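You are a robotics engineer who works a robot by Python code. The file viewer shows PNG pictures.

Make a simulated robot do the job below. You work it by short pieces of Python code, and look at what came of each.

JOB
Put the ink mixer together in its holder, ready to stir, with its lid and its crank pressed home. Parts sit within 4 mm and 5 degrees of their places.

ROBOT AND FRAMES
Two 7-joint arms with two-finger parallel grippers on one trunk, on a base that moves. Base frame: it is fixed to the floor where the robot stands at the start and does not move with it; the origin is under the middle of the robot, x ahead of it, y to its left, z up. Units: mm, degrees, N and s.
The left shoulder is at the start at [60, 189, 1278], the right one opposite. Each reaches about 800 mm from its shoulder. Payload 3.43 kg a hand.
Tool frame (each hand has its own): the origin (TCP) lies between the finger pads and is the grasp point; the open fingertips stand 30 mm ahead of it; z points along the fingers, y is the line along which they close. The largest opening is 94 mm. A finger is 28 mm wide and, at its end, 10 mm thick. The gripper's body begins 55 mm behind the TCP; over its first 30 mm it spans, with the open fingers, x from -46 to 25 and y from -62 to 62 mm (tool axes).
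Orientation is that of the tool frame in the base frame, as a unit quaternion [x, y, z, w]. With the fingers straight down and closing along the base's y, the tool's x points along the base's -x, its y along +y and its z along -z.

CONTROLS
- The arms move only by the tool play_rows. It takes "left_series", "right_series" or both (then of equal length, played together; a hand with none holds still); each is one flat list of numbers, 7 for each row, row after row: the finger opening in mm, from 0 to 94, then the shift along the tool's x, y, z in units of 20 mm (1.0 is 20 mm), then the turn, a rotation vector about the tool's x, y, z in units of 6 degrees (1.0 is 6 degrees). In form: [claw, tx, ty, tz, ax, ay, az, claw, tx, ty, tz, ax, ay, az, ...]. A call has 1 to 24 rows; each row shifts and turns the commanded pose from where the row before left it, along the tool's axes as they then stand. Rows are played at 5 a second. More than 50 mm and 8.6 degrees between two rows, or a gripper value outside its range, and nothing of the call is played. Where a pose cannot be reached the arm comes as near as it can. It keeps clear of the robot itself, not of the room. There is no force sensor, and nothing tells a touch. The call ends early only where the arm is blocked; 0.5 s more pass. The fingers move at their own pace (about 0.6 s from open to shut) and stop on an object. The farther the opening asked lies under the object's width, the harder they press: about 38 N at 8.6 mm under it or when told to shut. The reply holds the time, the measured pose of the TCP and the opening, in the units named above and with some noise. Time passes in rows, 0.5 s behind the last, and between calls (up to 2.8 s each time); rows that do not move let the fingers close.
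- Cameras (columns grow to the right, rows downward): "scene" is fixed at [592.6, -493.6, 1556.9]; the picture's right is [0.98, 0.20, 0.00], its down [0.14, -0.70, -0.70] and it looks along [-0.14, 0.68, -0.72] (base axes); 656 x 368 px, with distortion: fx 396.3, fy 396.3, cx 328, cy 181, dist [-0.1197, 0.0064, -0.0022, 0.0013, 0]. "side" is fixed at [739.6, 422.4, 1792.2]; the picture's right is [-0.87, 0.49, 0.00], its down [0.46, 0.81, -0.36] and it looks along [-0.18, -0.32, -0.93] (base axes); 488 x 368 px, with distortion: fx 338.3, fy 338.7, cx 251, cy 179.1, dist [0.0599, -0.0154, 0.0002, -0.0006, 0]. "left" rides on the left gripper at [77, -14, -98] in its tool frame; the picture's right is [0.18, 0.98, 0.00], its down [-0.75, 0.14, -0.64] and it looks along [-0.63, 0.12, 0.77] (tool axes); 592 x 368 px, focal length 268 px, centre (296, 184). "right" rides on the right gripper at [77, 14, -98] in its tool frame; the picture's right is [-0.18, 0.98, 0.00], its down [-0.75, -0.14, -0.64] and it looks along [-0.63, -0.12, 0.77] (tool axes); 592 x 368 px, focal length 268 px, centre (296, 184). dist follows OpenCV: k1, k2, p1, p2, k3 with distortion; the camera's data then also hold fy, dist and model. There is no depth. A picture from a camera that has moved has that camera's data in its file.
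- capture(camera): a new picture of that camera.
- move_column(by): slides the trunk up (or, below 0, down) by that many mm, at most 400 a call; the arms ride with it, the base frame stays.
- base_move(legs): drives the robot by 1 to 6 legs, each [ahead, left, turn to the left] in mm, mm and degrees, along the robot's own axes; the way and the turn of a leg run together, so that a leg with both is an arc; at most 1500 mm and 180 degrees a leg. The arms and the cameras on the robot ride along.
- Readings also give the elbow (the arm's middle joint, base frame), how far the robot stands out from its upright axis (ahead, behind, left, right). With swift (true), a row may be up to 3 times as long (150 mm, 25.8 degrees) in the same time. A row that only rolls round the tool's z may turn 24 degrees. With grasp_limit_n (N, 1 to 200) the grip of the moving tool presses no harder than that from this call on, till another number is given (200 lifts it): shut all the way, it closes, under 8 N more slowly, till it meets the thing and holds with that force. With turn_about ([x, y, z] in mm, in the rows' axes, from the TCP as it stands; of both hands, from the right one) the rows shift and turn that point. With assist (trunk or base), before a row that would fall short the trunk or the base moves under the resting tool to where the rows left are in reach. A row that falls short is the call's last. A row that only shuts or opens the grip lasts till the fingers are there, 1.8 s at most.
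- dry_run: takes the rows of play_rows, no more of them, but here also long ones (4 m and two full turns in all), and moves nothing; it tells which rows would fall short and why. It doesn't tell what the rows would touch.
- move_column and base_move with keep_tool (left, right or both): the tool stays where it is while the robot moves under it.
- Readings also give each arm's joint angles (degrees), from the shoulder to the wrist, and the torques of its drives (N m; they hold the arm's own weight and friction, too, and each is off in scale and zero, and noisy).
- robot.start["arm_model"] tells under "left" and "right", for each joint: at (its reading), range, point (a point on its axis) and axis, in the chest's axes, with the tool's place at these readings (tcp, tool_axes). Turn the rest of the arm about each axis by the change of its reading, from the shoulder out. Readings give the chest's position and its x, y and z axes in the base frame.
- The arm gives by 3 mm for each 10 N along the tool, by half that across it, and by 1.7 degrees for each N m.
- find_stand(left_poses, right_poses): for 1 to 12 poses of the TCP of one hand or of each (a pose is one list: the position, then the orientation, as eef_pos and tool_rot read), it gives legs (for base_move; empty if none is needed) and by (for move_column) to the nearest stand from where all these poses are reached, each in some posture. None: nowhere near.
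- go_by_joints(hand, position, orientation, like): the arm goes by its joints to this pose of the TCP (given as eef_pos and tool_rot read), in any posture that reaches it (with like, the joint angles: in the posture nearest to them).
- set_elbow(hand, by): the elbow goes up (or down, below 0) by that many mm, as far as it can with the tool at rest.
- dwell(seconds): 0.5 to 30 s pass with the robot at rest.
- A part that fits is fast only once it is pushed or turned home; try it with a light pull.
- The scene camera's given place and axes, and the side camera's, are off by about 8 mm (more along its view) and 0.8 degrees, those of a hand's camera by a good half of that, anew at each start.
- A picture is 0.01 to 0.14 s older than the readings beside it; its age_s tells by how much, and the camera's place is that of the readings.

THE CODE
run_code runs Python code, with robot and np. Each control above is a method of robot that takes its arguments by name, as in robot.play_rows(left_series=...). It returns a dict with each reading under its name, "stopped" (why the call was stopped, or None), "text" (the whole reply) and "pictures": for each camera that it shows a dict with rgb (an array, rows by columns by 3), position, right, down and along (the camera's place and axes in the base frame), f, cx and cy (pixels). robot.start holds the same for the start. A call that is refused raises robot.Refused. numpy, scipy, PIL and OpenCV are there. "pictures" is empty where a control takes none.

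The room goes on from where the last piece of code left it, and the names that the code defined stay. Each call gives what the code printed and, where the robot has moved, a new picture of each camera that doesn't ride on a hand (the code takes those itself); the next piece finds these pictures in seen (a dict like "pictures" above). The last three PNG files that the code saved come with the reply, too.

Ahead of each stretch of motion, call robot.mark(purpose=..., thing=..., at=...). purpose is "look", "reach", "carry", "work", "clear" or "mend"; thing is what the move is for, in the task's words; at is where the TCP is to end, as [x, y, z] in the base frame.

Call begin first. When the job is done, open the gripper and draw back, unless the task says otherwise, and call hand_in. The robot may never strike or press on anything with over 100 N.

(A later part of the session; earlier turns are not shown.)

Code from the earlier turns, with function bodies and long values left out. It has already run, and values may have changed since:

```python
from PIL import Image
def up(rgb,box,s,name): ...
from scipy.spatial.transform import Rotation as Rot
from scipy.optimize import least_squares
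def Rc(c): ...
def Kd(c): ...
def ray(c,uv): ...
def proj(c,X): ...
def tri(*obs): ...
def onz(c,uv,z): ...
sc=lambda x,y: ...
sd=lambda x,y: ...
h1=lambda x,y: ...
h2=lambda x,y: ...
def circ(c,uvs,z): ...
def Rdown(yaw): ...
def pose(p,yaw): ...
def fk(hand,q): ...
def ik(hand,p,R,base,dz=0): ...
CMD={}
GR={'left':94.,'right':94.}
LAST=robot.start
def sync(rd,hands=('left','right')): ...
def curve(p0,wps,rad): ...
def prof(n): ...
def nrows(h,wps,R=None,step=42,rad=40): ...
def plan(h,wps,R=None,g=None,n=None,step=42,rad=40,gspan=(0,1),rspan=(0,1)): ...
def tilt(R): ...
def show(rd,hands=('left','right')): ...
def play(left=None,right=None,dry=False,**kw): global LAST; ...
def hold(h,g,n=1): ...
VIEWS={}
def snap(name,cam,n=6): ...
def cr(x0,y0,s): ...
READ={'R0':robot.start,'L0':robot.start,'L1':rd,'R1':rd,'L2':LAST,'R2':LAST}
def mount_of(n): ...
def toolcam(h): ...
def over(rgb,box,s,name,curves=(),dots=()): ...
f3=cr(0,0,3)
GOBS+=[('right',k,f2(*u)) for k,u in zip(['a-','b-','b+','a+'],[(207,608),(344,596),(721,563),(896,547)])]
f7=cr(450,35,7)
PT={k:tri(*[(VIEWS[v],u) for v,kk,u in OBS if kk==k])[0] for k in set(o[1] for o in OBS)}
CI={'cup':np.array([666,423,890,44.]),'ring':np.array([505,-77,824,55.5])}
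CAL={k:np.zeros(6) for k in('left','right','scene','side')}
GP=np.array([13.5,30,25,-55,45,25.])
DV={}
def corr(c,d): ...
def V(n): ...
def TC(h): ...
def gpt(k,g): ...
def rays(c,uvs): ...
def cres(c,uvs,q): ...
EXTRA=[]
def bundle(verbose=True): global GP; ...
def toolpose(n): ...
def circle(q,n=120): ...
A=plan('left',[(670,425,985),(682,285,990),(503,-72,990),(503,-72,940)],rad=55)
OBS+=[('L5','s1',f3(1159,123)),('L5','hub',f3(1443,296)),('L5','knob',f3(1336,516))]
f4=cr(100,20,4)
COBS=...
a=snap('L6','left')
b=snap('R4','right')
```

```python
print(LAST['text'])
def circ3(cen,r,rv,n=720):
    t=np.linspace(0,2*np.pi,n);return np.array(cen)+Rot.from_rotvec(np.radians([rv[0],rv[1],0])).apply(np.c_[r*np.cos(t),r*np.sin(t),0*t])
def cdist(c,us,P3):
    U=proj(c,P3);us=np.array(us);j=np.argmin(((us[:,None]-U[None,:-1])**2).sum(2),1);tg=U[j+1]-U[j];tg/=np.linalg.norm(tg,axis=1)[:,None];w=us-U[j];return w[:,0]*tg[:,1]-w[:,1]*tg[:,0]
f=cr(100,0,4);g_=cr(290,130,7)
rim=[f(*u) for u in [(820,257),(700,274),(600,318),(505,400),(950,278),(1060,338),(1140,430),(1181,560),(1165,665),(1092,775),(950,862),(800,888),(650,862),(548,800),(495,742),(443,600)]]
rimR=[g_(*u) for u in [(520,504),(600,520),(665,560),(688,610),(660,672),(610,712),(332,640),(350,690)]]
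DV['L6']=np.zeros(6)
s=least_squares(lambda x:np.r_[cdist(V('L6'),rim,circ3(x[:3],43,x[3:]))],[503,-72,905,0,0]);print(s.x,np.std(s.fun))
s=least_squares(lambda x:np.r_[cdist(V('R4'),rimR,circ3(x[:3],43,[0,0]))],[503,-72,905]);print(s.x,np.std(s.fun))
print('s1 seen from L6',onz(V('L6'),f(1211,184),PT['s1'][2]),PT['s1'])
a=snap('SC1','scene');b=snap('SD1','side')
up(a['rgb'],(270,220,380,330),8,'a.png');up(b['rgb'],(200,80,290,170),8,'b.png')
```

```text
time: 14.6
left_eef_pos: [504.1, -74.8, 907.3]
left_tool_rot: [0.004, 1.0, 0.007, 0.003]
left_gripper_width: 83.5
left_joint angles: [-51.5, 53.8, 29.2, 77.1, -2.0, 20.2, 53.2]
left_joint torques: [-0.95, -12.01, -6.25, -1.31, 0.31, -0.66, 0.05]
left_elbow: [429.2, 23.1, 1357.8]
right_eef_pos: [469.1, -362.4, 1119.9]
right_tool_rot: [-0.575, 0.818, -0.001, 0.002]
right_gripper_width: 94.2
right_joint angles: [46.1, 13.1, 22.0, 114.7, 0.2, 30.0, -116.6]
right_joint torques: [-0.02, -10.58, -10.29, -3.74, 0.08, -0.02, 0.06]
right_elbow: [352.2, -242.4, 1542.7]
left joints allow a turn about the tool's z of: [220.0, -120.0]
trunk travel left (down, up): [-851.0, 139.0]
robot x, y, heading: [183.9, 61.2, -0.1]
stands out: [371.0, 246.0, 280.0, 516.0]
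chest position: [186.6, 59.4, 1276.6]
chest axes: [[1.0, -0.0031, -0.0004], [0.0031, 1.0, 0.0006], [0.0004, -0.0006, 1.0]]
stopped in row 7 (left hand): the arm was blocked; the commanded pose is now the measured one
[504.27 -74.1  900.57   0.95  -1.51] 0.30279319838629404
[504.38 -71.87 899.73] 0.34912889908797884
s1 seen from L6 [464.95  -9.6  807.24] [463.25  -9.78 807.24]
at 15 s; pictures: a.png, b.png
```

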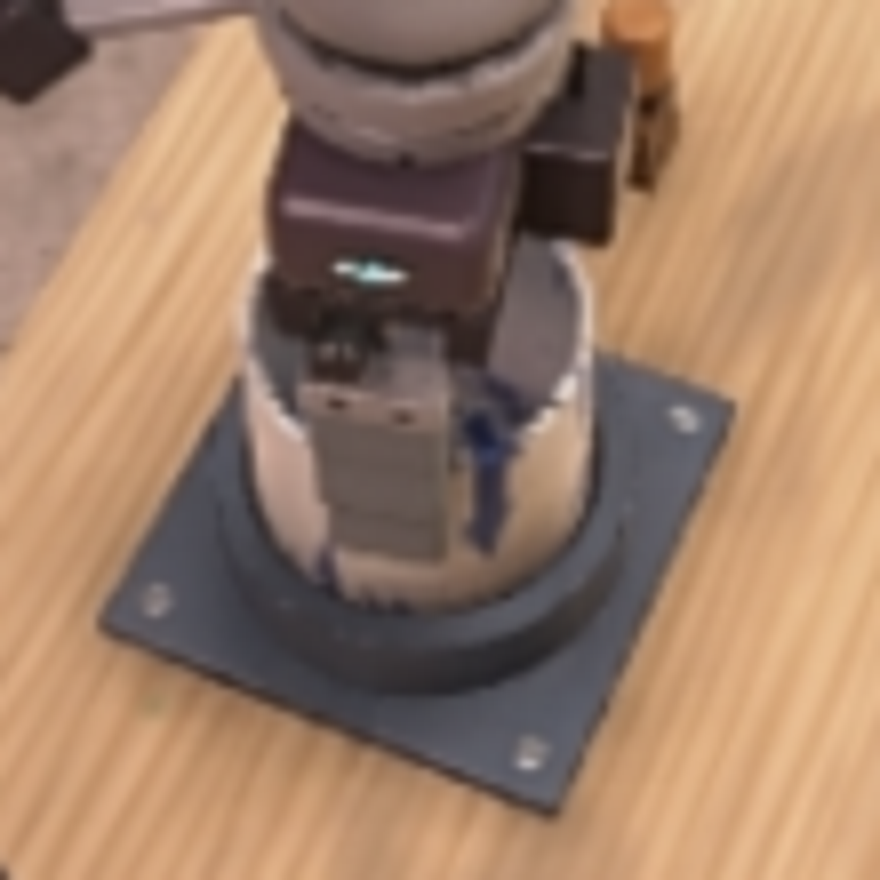

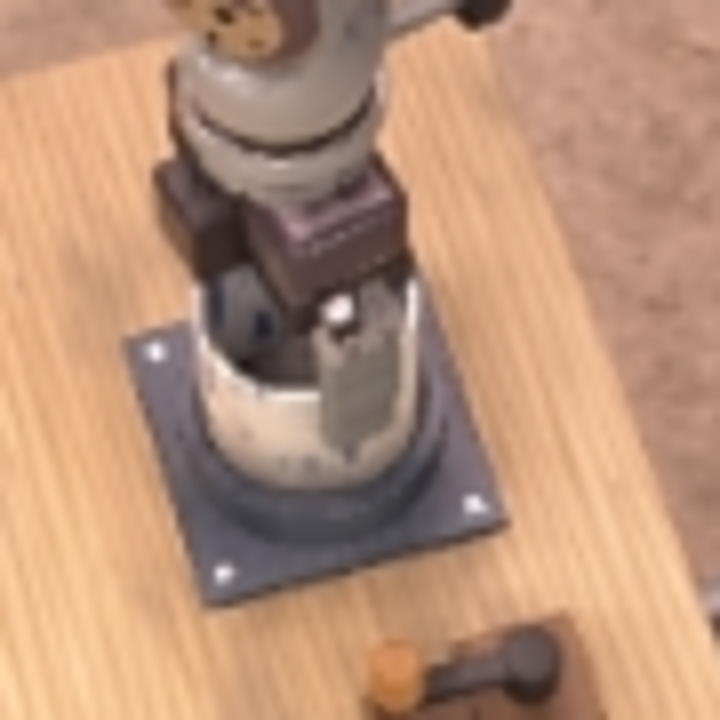

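```python
pL=(np.array(LAST['left_eef_pos'])+toolpose('L6')[0]-[1.7,0,0])/2;CMD['left']=(pL,toolpose('L6')[1]);print(pL)
robot.mark(purpose='clear',thing='cup',at=[515,-45,975])
def cat(*fs):
    rows=[];h=fs[0];save=(CMD[h],GR[h])
    for f_ in fs[1:]:
        p=f_();rows+=p[0];CMD[h]=p[1];GR[h]=p[2]
    CMD[h],GR[h]=save;return rows,p[1],p[2]
A=cat('left',lambda:hold('left',94,1),lambda:plan('left',[(503.5,-73,955),(515,-45,985)],Rdown(0),step=30,rad=20))
play(A)
a=snap('L7','left');READ['L7']=LAST;b=snap('R5','right');print(toolpose('L7')[0])
over(a['rgb'],(120,0,520,250),4,'a.png',curves=[proj(V('L7'),circle(CI['ring'])),proj(V('L7'),circle([503.1,-72.4,899.3,43]))],dots=proj(V('L7'),[PT[k] for k in('s1','s2','s3','s4','hub','knob')]))
over(b['rgb'],(290,130,420,260),7,'b.png');
```

```text
[504.01 -74.96 907.9 ]
t 16.8 stopped None chest [187.4, 58.6, 1278.3]
left [515.9 -43.7 983. ] meas-cmd [ 0.9  1.3 -2. ] rot [0.   0.11 0.11] g 93.8 q [-47.1, 38.9, 30.1, 88.5, 0.3, 22.5, 47.1] tq [0.14, -12.6, -6.54, -0.98, 0.09, -0.16, -0.05]
[514.78 -44.1  983.75]
at 17 s; pictures: scene, side, a.png, b.png
```

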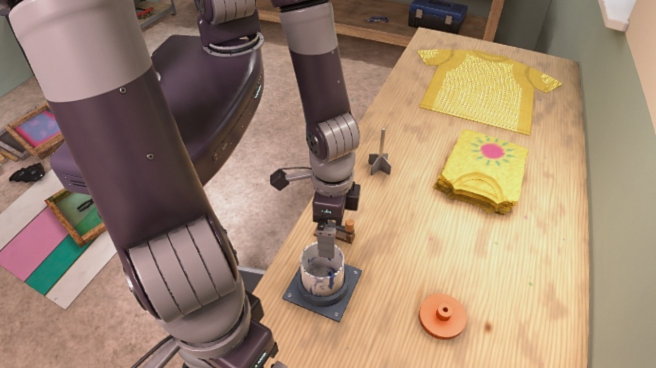

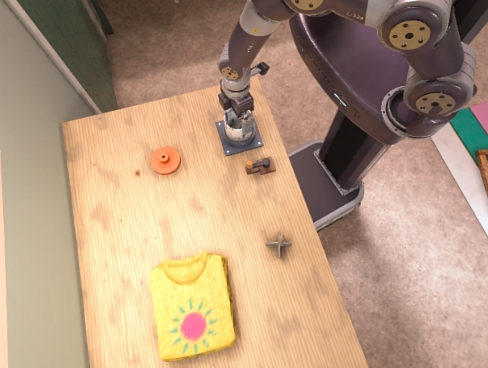

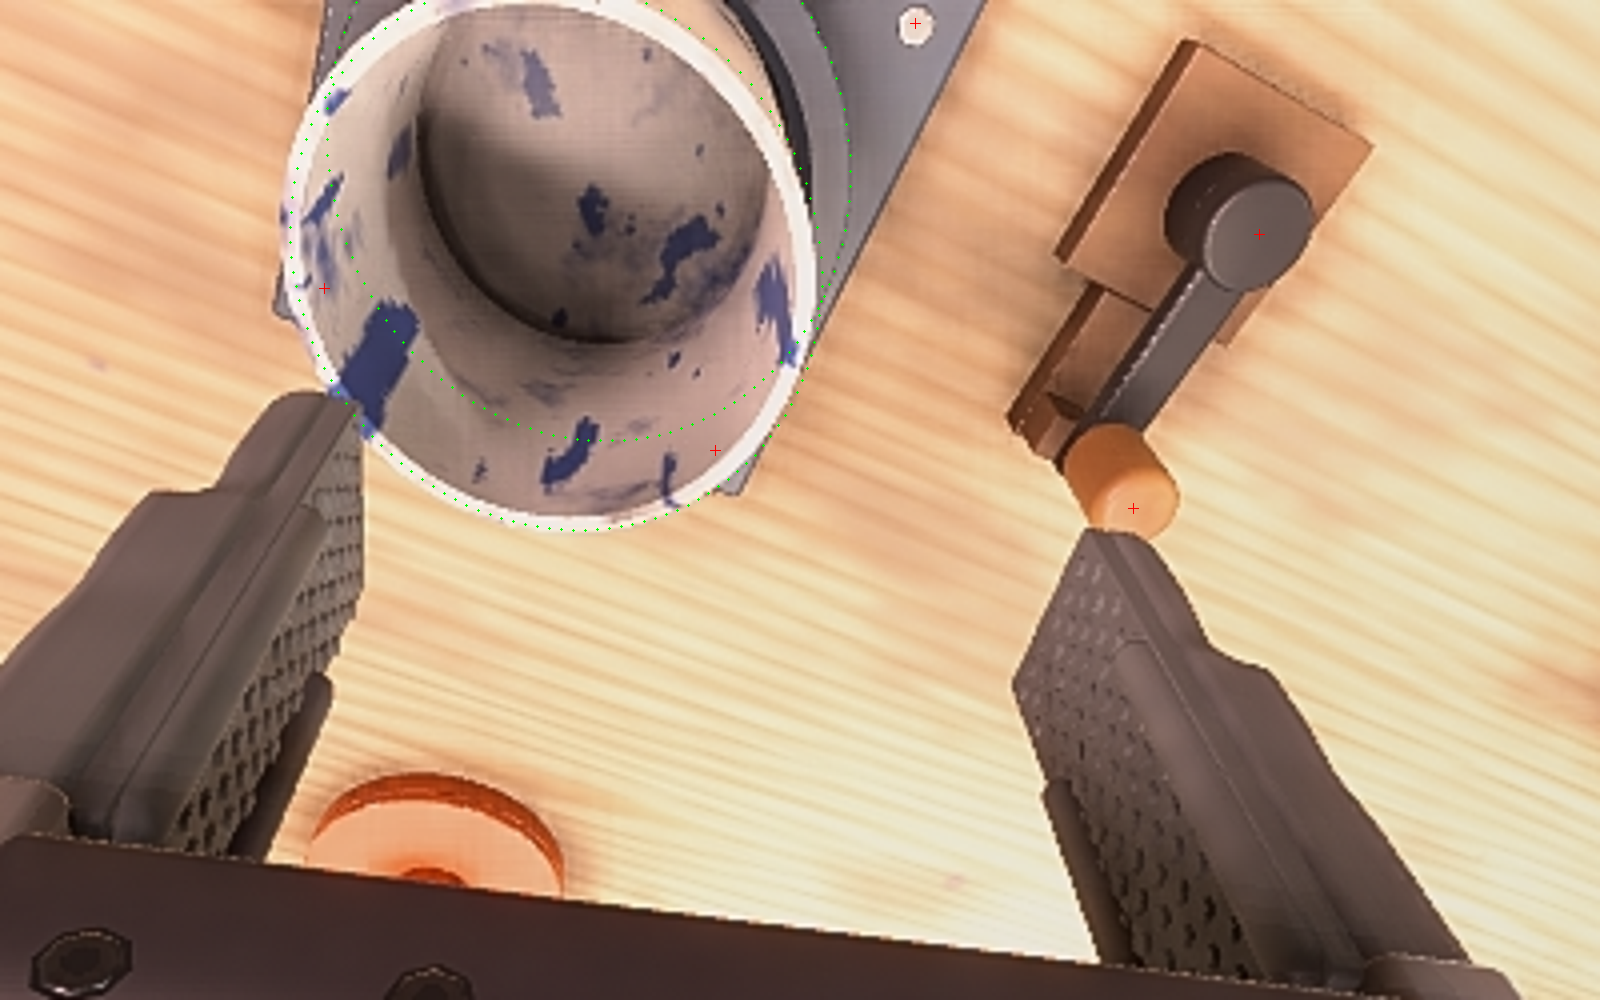

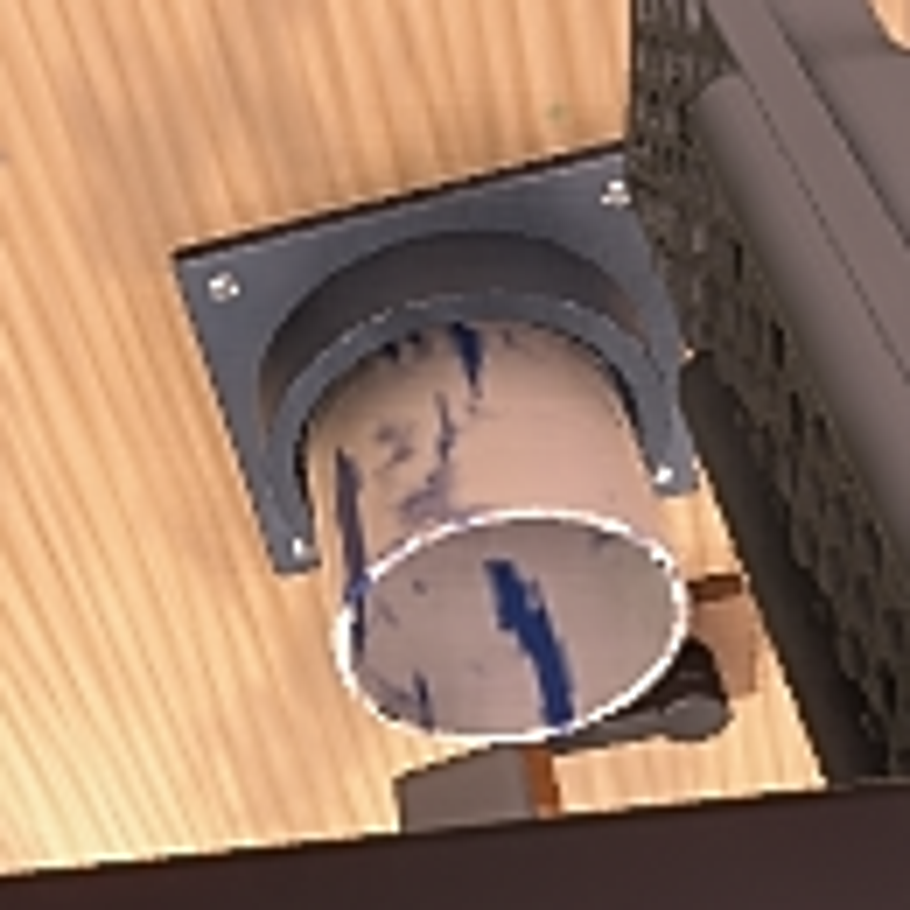

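```python
f=cr(120,0,4)
OBS+=[('L7','s1',f(915,26)),('L7','hub',f(1258,233)),('L7','knob',f(1135,512)),('L7','pink',f(953,881)),
      ('R5','s3',g_(223,287)),('R5','s4',g_(617,191)),('R5','s1',g_(664,474)),('R5','s2',g_(299,548))]
COBS+=[('L7','cup2',[f(*u) for u in [(281,215),(300,125),(360,42),(440,0),(650,6),(740,78),(797,170),(817,270),(800,370),(745,460),(660,517),(575,531),(470,507),(372,440)]]),
       ('R5','cup2',[g_(*u) for u in [(530,507),(430,530),(360,582),(334,645),(370,710),(480,743),(600,720),(668,665),(690,605),(640,530)]])]
CI['cup2']=np.array([503,-73,900,43.])
EXTRA.append(lambda Pp,I:[(I['cup'][3]-I['cup2'][3])/.05])
import inspect
src_sig=np.r_[.6,.6,.6,.08,.08,.08]
def bundle(verbose=True):
    global GP
    for k in set(o[1] for o in OBS):
        if k not in PT: PT[k]=tri(*[(V(v),u) for v,kk,u in OBS if kk==k])[0]
    ck=list(CAL);pk=sorted(PT);ik_=list(CI);vs=sorted(set([o[0] for o in OBS]+[o[0] for o in COBS]));vk=[v for v in vs if VIEWS[v]['cam'] in('left','right')]
    x0=np.r_[np.concatenate([CAL[k] for k in ck]),GP,np.concatenate([PT[k] for k in pk]),np.concatenate([CI[k] for k in ik_]),np.concatenate([DV.get(k,np.zeros(6)) for k in vk])]
    def un(x):
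        i=0;C={k:x[6*j:6*j+6] for j,k in enumerate(ck)};i=24;g=x[i:i+6];i+=6
        Pp={k:x[i+3*j:i+3*j+3] for j,k in enumerate(pk)};i+=3*len(pk);I={k:x[i+4*j:i+4*j+4] for j,k in enumerate(ik_)};i+=4*len(ik_)
        return C,g,Pp,I,{k:x[i+6*j:i+6*j+6] for j,k in enumerate(vk)}
    def res(x,lab=False):
        C,g,Pp,I,D=un(x);cs={v:corr(VIEWS[v],C[VIEWS[v]['cam']]+D.get(v,0)) for v in vs};r=[];L=[]
        for v,k,u in OBS: r.append((proj(cs[v],Pp[k])[0]-u)/.35);L.append((v,k))
        for v,k,us in COBS: r.append(cres(cs[v],us,I[k])/.6);L.append((v,k))
        tc={h:corr(toolcam(h),C[h]) for h in('left','right')}
        for h,k,u in GOBS: r.append((proj(tc[h],gpt(k,g))[0]-u)/.5);L.append((h,k))
        for k in ck: r.append(C[k]/(np.r_[3,3,3,.35,.35,.35] if k in tc else np.r_[6,6,9,.6,.6,.6]));L.append(('prior',k))
        for k in vk: r.append(D[k]/src_sig);L.append(('pose',k))
        r.append((g[:4]-[14,30,25,-60])/[.7,1,2,20]);L.append(('g',''))
        for e in EXTRA: r.append(np.atleast_1d(e(Pp,I)));L.append(('extra',''))
        return (r,L) if lab else np.concatenate(r)
    s=least_squares(res,x0,loss='soft_l1',f_scale=2,max_nfev=12);C,GP,Pp,I,D=un(s.x);CAL.update(C);PT.update(Pp);CI.update(I);DV.update(D)
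    cov=np.linalg.pinv(s.jac.T@s.jac);sC,sg,sP,sI,_=un(np.sqrt(np.diag(cov)))
    if verbose:
        print('rms',np.sqrt(np.mean(s.fun**2)))
        for k in ck[:2]: print(k,CAL[k],'+-',sC[k])
        print('g',GP)
        for k in pk: print(k,PT[k],'+-',sP[k])
        for k in ik_: print(k,CI[k],'+-',sI[k])
        for r_,l in zip(*res(s.x,True)):
            if np.abs(r_).max()>2.5: print('big',l,r_)
bundle()
st=PT['shafttop']
robot.mark(purpose='reach',thing='paddle of the ink mixer',at=[float(st[0]),float(st[1]),925])
play(plan('left',[(st[0],st[1],995),(st[0],st[1],924)],g=40,rad=30,gspan=(0.1,.7)))
a=snap('L8','left');READ['L8']=LAST;print(toolpose('L8')[0])
over(a['rgb'],(180,0,420,250),5,'a.png',dots=proj(V('L8'),[st]));
```

```text
rms 0.6936759062022284
left [-2.68  2.36  2.73 -0.13  0.12  0.09] +- [0.25 0.7  0.82 0.13 0.1  0.07]
right [ 2.67 -5.25  3.5  -0.57  0.01 -0.35] +- [0.22 0.69 0.81 0.1  0.07 0.06]
g [ 13.3   29.41  23.56 -62.64  38.97  21.4 ]
hub [483.93  69.38 834.95] +- [0.48 0.55 1.34]
knob [538.35  57.75 862.  ] +- [0.55 0.55 1.32]
knot [ 848.39 -109.56  799.83] +- [1.04 0.77 1.73]
lidhole [ 754.51 -103.11  834.86] +- [0.85 0.64 1.52]
pink [729.1   92.59 797.76] +- [0.85 0.67 1.54]
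s1 [463.49  -9.74 807.09] +- [0.48 0.45 1.4 ]
s2 [567.5  -33.27 806.26] +- [0.63 0.58 1.46]
s3 [ 543.24 -136.45  806.53] +- [0.6  0.55 1.42]
s4 [ 440.28 -113.04  806.44] +- [0.55 0.54 1.38]
shafttop [583.12 305.74 937.29] +- [0.58 0.61 1.19]
cup [669.86 424.35 892.96  42.94] +- [0.53 0.49 1.17 0.16]
ring [503.1  -72.76 834.97  54.76] +- [0.58 0.45 1.49 0.29]
cup2 [502.87 -73.34 900.54  42.93] +- [0.48 0.44 1.26 0.16]
big ('R1', 'ring') [ 0.77 -0.02 -0.49  0.21  2.71  1.1 ]
big ('L3', 'cup') [-0.6   0.04 -0.44  0.28  0.9  -0.32 -1.19  0.4   0.52  2.57 -2.63]
big ('L7', 'cup2') [-0.91 -1.19  0.11  3.26 -0.43  0.06 -0.36 -0.09  0.6   0.24 -0.46  0.06
  1.06  0.85]
t 19.6 stopped None chest [188.4, 58.7, 1278.3]
left [583.8 306.7 924.9] meas-cmd [0.68 0.96 0.9 ] rot [-0.23  0.34  0.  ] g 40.1 q [10.2, 41.3, 38.1, 91.8, 1.1, 9.1, -10.9] tq [-0.44, -11.95, -5.71, 0.2, 0.06, -0.14, 0.04]
[584.21 306.23 923.87]
at 20 s; pictures: scene, side, a.png
```

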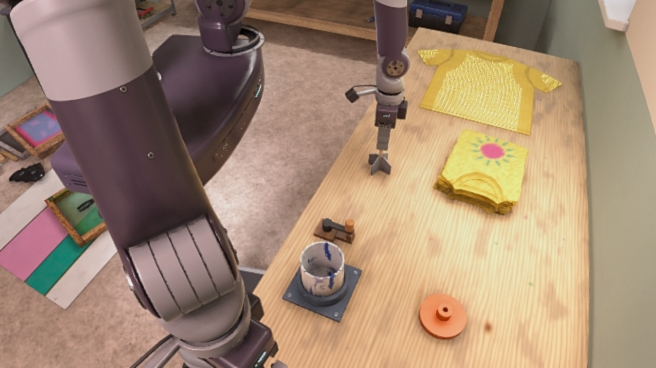

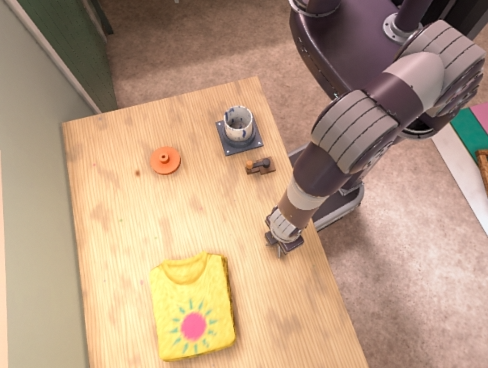

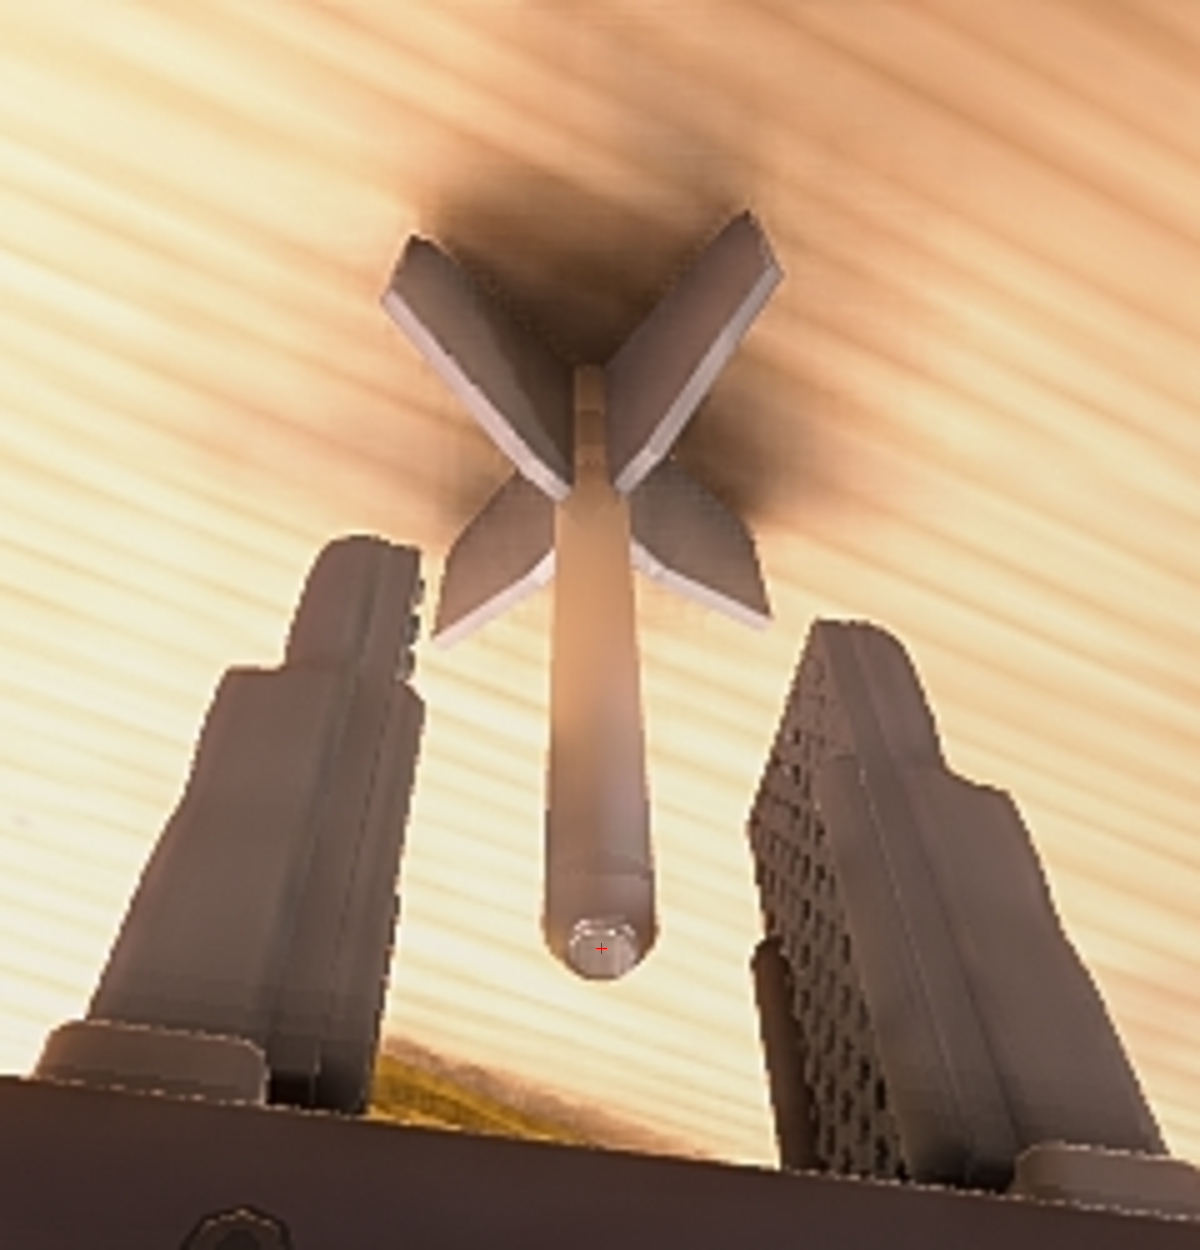

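```python
f5=cr(180,0,5)
OBS+=[('L8','shafttop',f5(602,950))]
play(hold('left',1,2))
a=snap('L9','left');READ['L9']=LAST;print(toolpose('L9')[0])
cc=CI['cup2']
robot.mark(purpose='carry',thing='paddle into the cup',at=[float(cc[0]),float(cc[1]),935])
A=plan('left',[(st[0],st[1],1010),(545,110,1062),(cc[0],cc[1],1065),(cc[0],cc[1],1040)],rad=45)
play(A,dry=True)
if LAST['left_gripper_width']>5:
    play(A)
    b=snap('L10','left');READ['L10']=LAST;print(toolpose('L10')[0])
    i1=over(a['rgb'],(220,0,380,250),5,None);i2=over(b['rgb'],(220,0,380,250),5,None,curves=[proj(V('L10'),circle(cc))])
    Image.fromarray(np.hstack([i1,i2])).save('a.png')
```

```text
t 20.6 stopped None chest [188.5, 58.7, 1278.3]
left [584.2 306.7 924.5] meas-cmd [1.08 0.96 0.5 ] rot [-0.23  0.34  0.  ] g 9.1 q [10.1, 41.4, 38.0, 91.7, 0.8, 9.1, -10.6] tq [-0.15, -11.72, -6.04, -0.15, 0.13, -0.05, 0.0]
[584.68 306.2  923.45]
every row is in reach
t 23.8 stopped None chest [187.5, 58.9, 1277.6]
left [ 505.2  -70.6 1041. ] meas-cmd [2.33 2.74 1.  ] rot [-0.11  0.11  0.11] g 9.1 q [-50.8, 32.8, 27.1, 89.5, 0.5, 30.6, 50.7] tq [-0.33, -12.79, -6.78, -1.41, 0.18, -0.15, -0.05]
[ 503.51  -72.37 1040.54]
at 24 s; pictures: scene, side, a.png
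```

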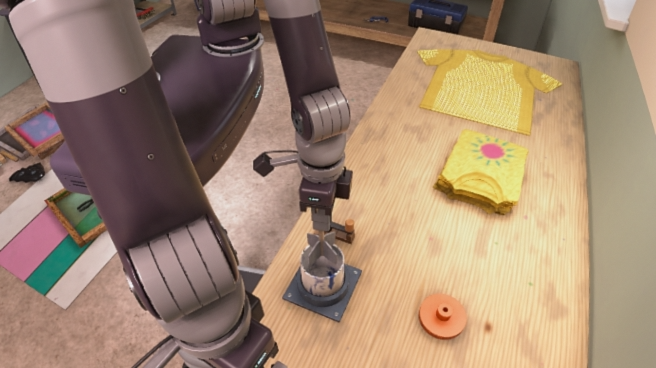

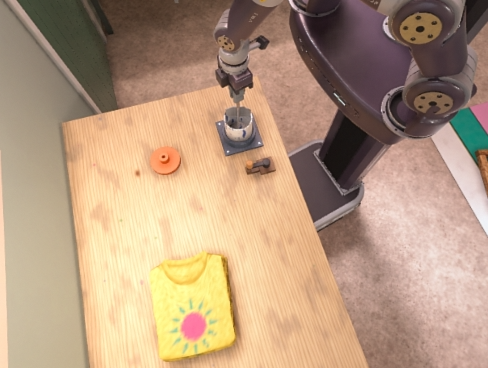

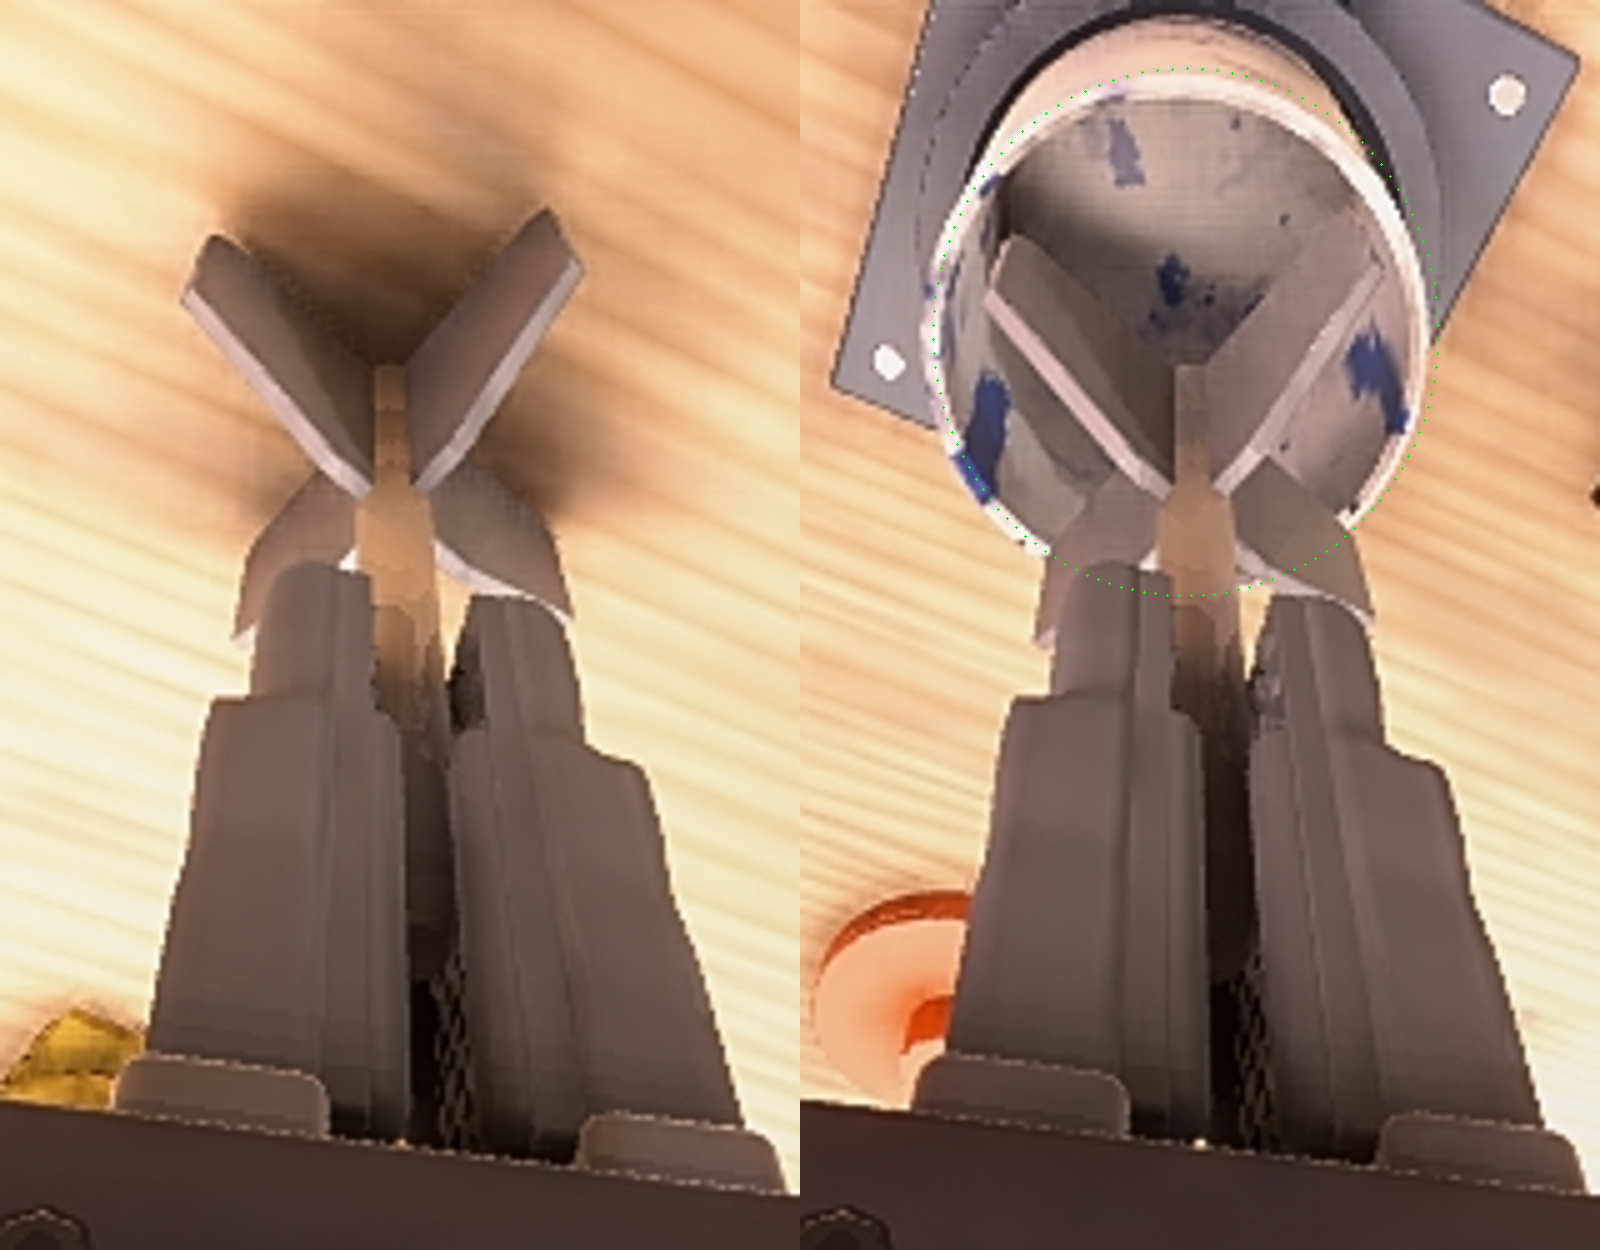

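```python
f=lambda x,y:cr(220,0,5)(x-800,y)
OBS+=[('L10','s1',f(1507,95)),('L10','s3',f(888,362))]
COBS+=[('L10','cup2',[f(*u) for u in [(1175,73),(1090,89),(1000,155),(935,265),(921,340),(950,455),(1015,537),(1270,94),(1360,163),(1420,265),(1431,330),(1405,455),(1360,520)]])]
# vane bottom corners on the table, seen before the grasp
OBS+=[('L8','v1',f5(416,235)),('L8','v2',f5(746,212)),('L1','v1',cr(30,75,8)(488,120)),('L1','v2',cr(30,75,8)(768,104)),('R1','v1',f7(75,192)),('R1','v2',f7(320,86))]
bundle()
def tp(n):
    c=V(n);t=TC(c['cam']);R=Rot.from_matrix(Rc(c).T@Rc(t));return c['position']-R.apply(t['position']),R
for n in('L5','L7','L8','L10'): p,R=tp(n);print(n,p,(R*Rdown(0).inv()).as_rotvec(degrees=True),READ[n]['left_eef_pos'])
p8,R8=tp('L8');print('tip in tool',R8.inv().apply(PT['shafttop']-p8))
fl7=cr(120,0,4);us=[fl7(*u) for u in [(417,150),(432,225),(480,295),(545,335),(610,345),(690,320)]]
print(least_squares(lambda z:cres(V('L7'),us,np.r_[CI['cup2'][:2],z[0],z[1]]),[810,40]).x, least_squares(lambda z:cres(V('L7'),us,np.r_[CI['cup2'][:2],z[0],40]),[810]).x)
us=[f4(*u) for u in [(570,400),(620,470),(700,521),(790,540),(900,515),(990,440)]]
print(least_squares(lambda z:cres(V('L3'),us,np.r_[CI['cup'][:2],z[0],z[1]]),[810,40]).x)
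```

```text
rms 0.6829549948882496
left [-2.77  2.4   2.76 -0.11  0.17  0.08] +- [0.23 0.69 0.81 0.12 0.09 0.07]
right [ 2.71 -5.23  3.52 -0.56 -0.   -0.35] +- [0.21 0.68 0.81 0.1  0.07 0.06]
g [ 13.3   29.41  23.47 -62.59  39.02  21.43]
hub [484.02  69.36 834.76] +- [0.46 0.51 1.32]
knob [538.49  57.72 861.84] +- [0.54 0.52 1.31]
knot [ 848.59 -109.64  799.65] +- [1.02 0.74 1.69]
lidhole [ 754.68 -103.19  834.71] +- [0.83 0.61 1.49]
pink [729.25  92.59 797.68] +- [0.84 0.63 1.52]
s1 [463.58  -9.86 806.92] +- [0.46 0.42 1.38]
s2 [567.62 -33.33 806.08] +- [0.62 0.55 1.43]
s3 [ 543.32 -136.48  806.31] +- [0.56 0.48 1.36]
s4 [ 440.37 -113.13  806.29] +- [0.53 0.52 1.35]
shafttop [583.32 305.86 937.21] +- [0.52 0.45 1.13]
v1 [565.26 275.44 799.49] +- [0.62 0.53 1.41]
v2 [552.69 323.41 800.33] +- [0.59 0.55 1.38]
cup [669.95 424.41 892.85  42.98] +- [0.51 0.47 1.15 0.15]
ring [503.23 -72.87 834.81  54.78] +- [0.57 0.43 1.47 0.29]
cup2 [503.16 -73.66 900.63  42.97] +- [0.44 0.37 1.25 0.15]
big ('R1', 'ring') [ 0.77 -0.05 -0.56  0.24  2.66  1.04]
big ('L3', 'cup') [-0.59  0.02 -0.48  0.3   0.92 -0.32 -1.2   0.38  0.51  2.56 -2.59]
big ('L7', 'cup2') [-0.76 -1.09  0.13  3.2  -0.61 -0.12 -0.53 -0.22  0.53  0.24 -0.38  0.19
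  1.24  1.05]
L5 [501.7  -72.31 940.16] [-0.12  0.01 -0.13] [502.8, -71.1, 940.4]
L7 [514.83 -44.47 984.15] [-0.18  0.07  0.02] [515.9, -43.7, 983.0]
L8 [584.26 306.21 923.78] [-0.25  0.28  0.15] [583.8, 306.7, 924.9]
L10 [ 502.87  -71.64 1040.33] [-0.13  0.27  0.05] [505.2, -70.6, 1041.0]
tip in tool [  1.    -0.4  -13.43]
[812.87  39.79] [812.22]
[802.1   40.51]
at 24 s; pictures: none, as the robot has not moved
```

```python
play(plan('left',[(503.7,-74.6,1028),(503.7,-74.6,941)],step=24,rad=6))
b=snap('L11','left');READ['L11']=LAST;print(tp('L11')[0])
over(b['rgb'],(120,0,520,250),4,'a.png',curves=[proj(V('L11'),circle(CI['cup2']))],dots=proj(V('L11'),[PT[k] for k in('s1','s2','s3','s4','hub','knob')]));
```

```text
t 25.5 stopped None chest [187.3, 58.8, 1277.6]
left [503.2 -73.1 938.6] meas-cmd [-0.5  1.5 -2.4] rot [-0.11  0.    0.11] g 9.1 q [-51.0, 47.6, 30.4, 80.8, 0.7, 21.2, 50.7] tq [0.11, -13.55, -6.22, -0.79, 0.05, -0.18, -0.01]
[502.89 -73.92 938.31]
at 26 s; pictures: scene, side, a.png
```

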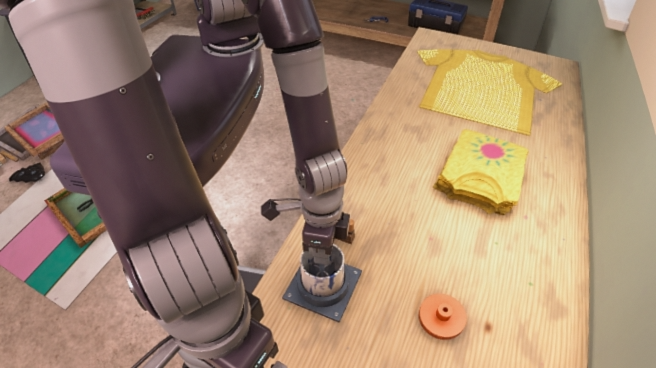

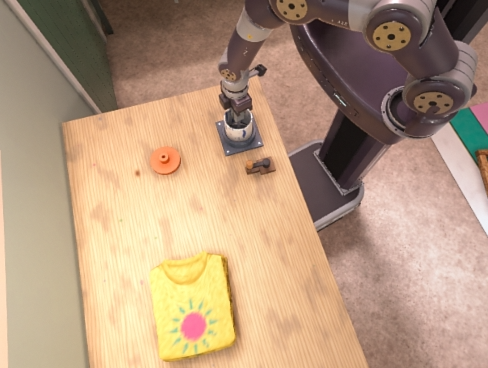

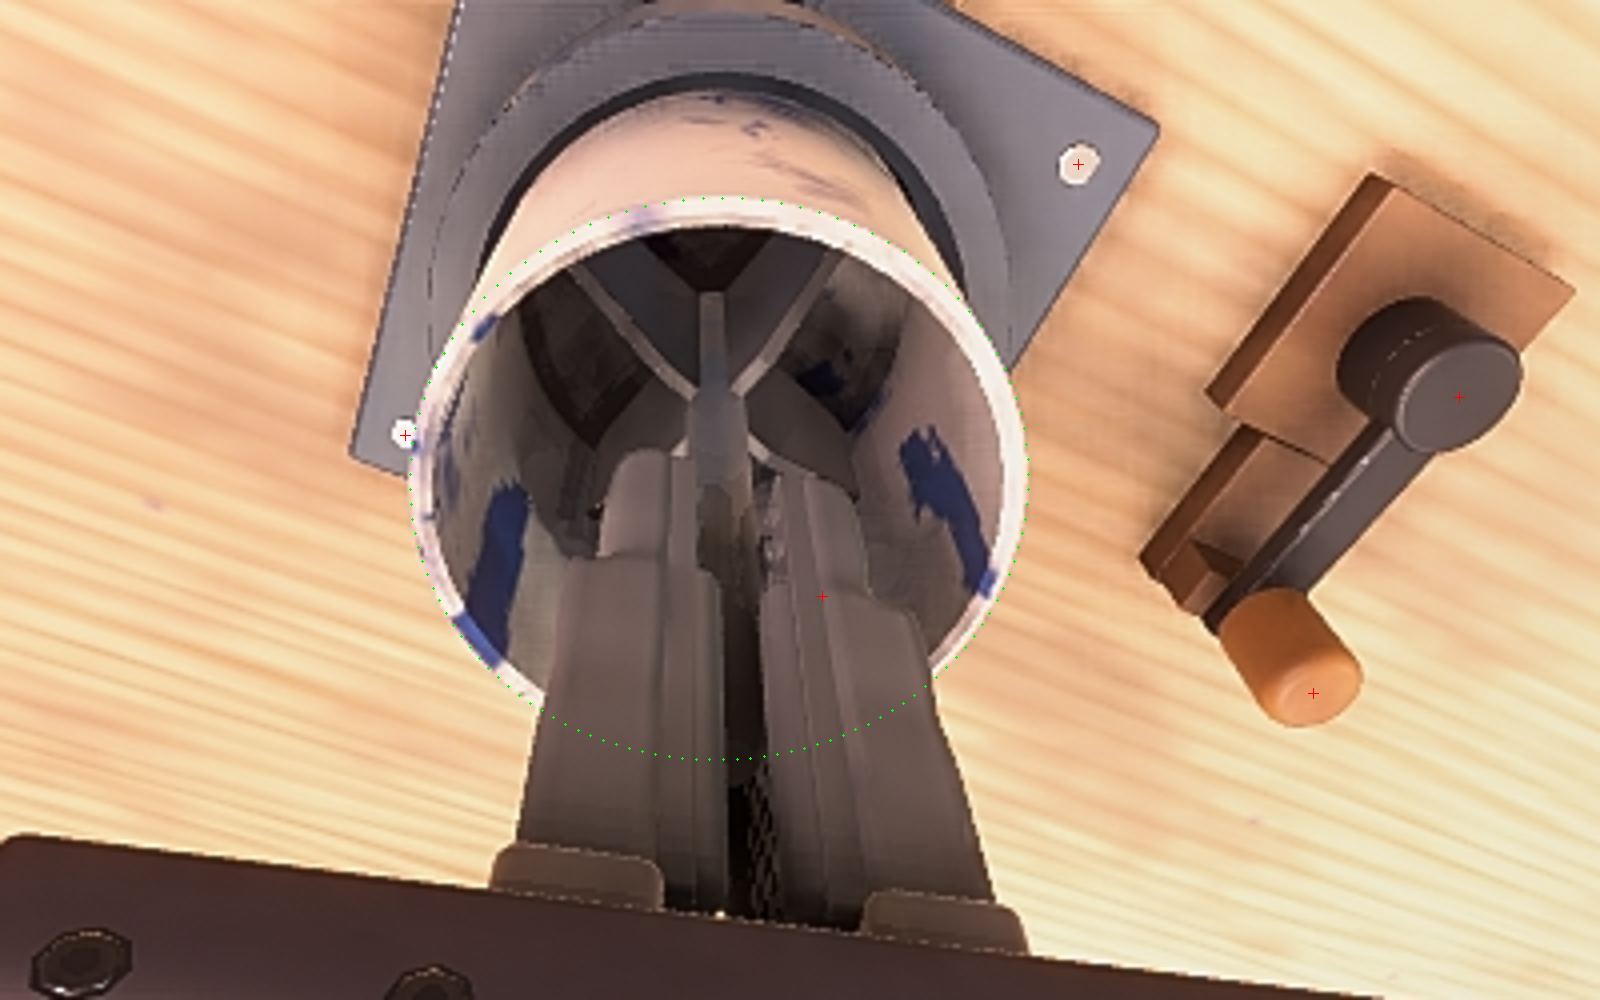

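```python
f=cr(120,0,4)
OBS+=[('L11','s1',f(1079,164)),('L11','s3',f(404,434)),('L11','hub',f(1459,396)),('L11','knob',f(1314,695)),('L11','pink',f(1253,821))]
play(plan('left',[(504.8,-74.6,936.5)],n=2))
b=snap('L12','left');READ['L12']=LAST;print(tp('L12')[0])
over(b['rgb'],(120,0,520,250),4,'a.png',curves=[proj(V('L12'),circle(CI['cup2']))],dots=proj(V('L12'),[PT[k] for k in('s1','s2','s3','s4','hub','knob')]));
```

```text
t 26.2 stopped None chest [187.1, 58.9, 1277.7]
left [505.3 -73.6 935.1] meas-cmd [ 0.5  1.  -1.4] rot [0.   0.46 0.11] g 9.1 q [-50.8, 48.4, 30.2, 80.0, 1.1, 21.5, 50.0] tq [0.2, -12.21, -6.03, -0.96, 0.09, -0.49, 0.05]
[504.82 -74.56 935.56]
at 26 s; pictures: scene, side, a.png
```

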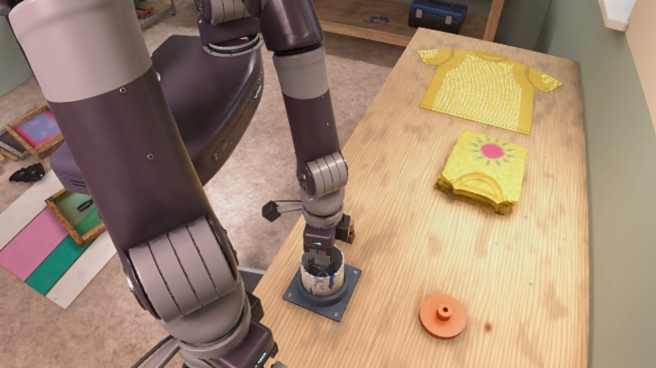

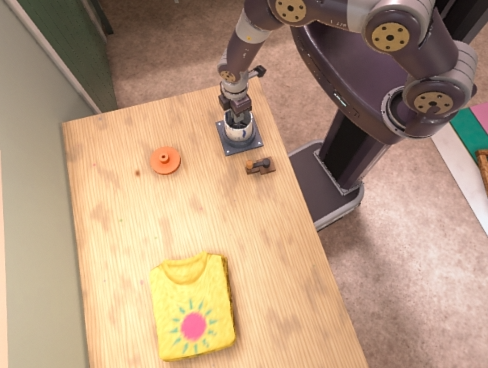

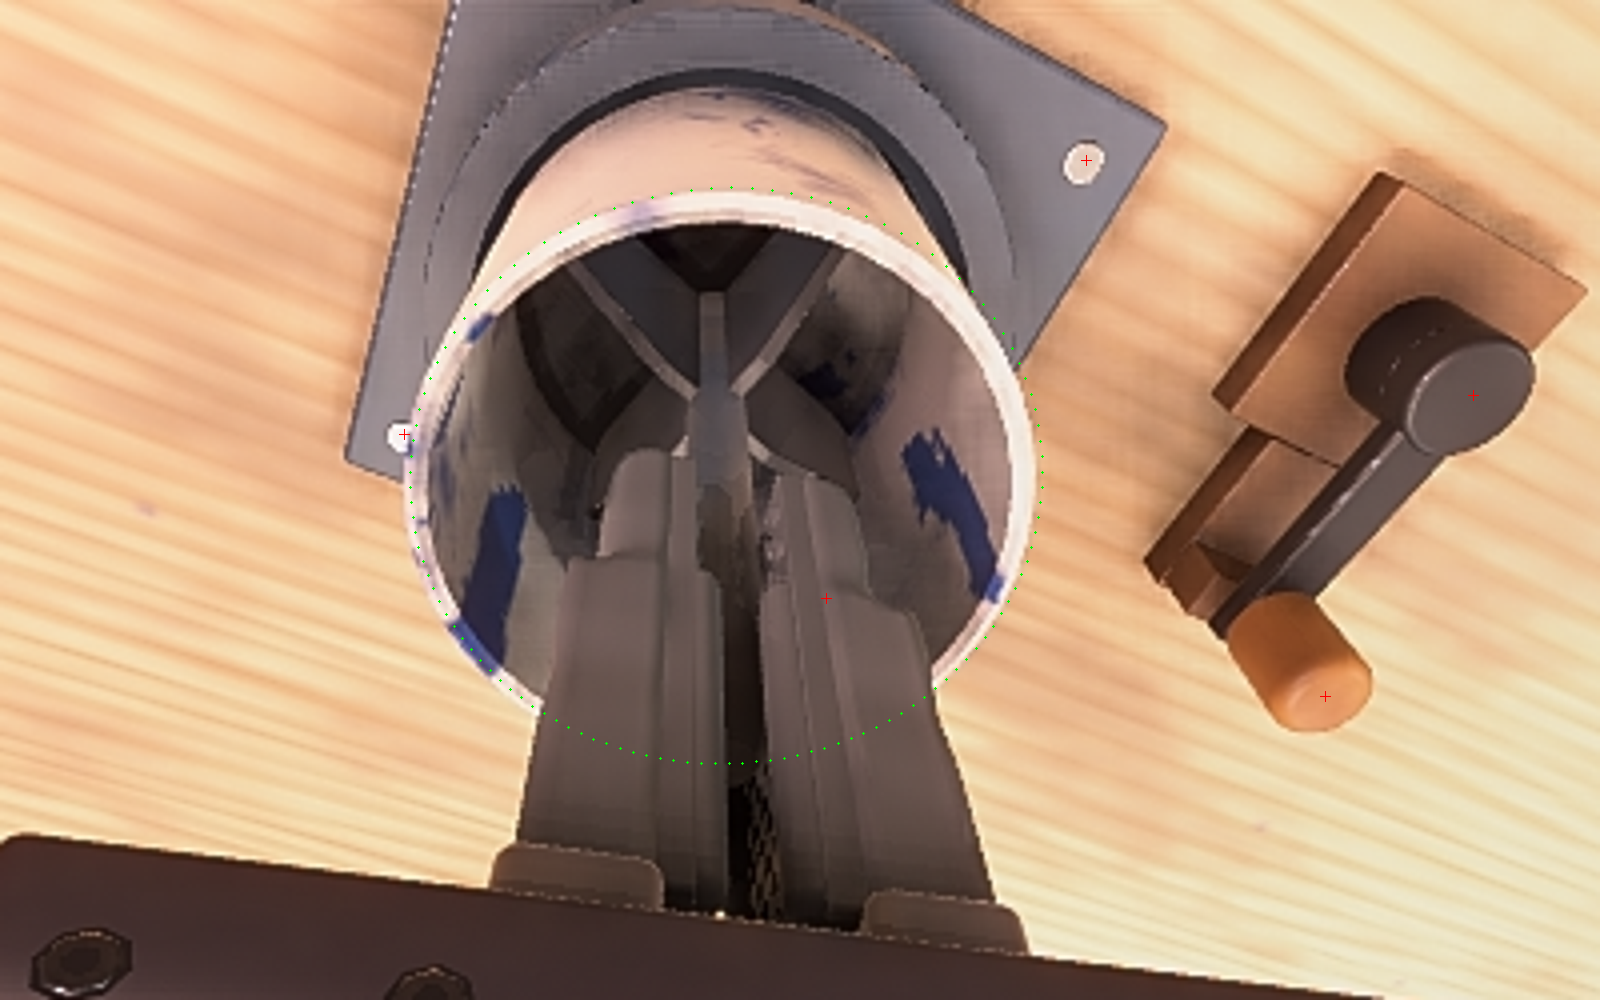

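```python
robot.mark(purpose='clear',thing='paddle',at=[450,130,1040])
play(hold('left',44,1))
b=snap('L13','left');READ['L13']=LAST;print(tp('L13')[0])
over(b['rgb'],(200,0,400,230),5,'a.png',dots=proj(V('L13'),[[503.2,-73.7,948.7]]))
i1=over(VIEWS['R1']['rgb'],(230,155,295,215),12,None);i2=over(VIEWS['R2']['rgb'],(212,188,277,248),12,None)
Image.fromarray(np.hstack([i1,i2])).save('b.png')
```

```text
t 26.7 stopped None chest [187.4, 58.7, 1277.6]
left [505.8 -72.7 934.3] meas-cmd [ 1.   1.9 -2.2] rot [0.11 0.11 0.11] g 44.1 q [-50.9, 48.5, 30.2, 80.0, 0.0, 21.3, 51.2] tq [-0.3, -13.59, -6.26, -0.82, 0.0, -0.18, 0.07]
[505.43 -74.19 933.96]
at 27 s; pictures: scene, side, a.png, b.png
```

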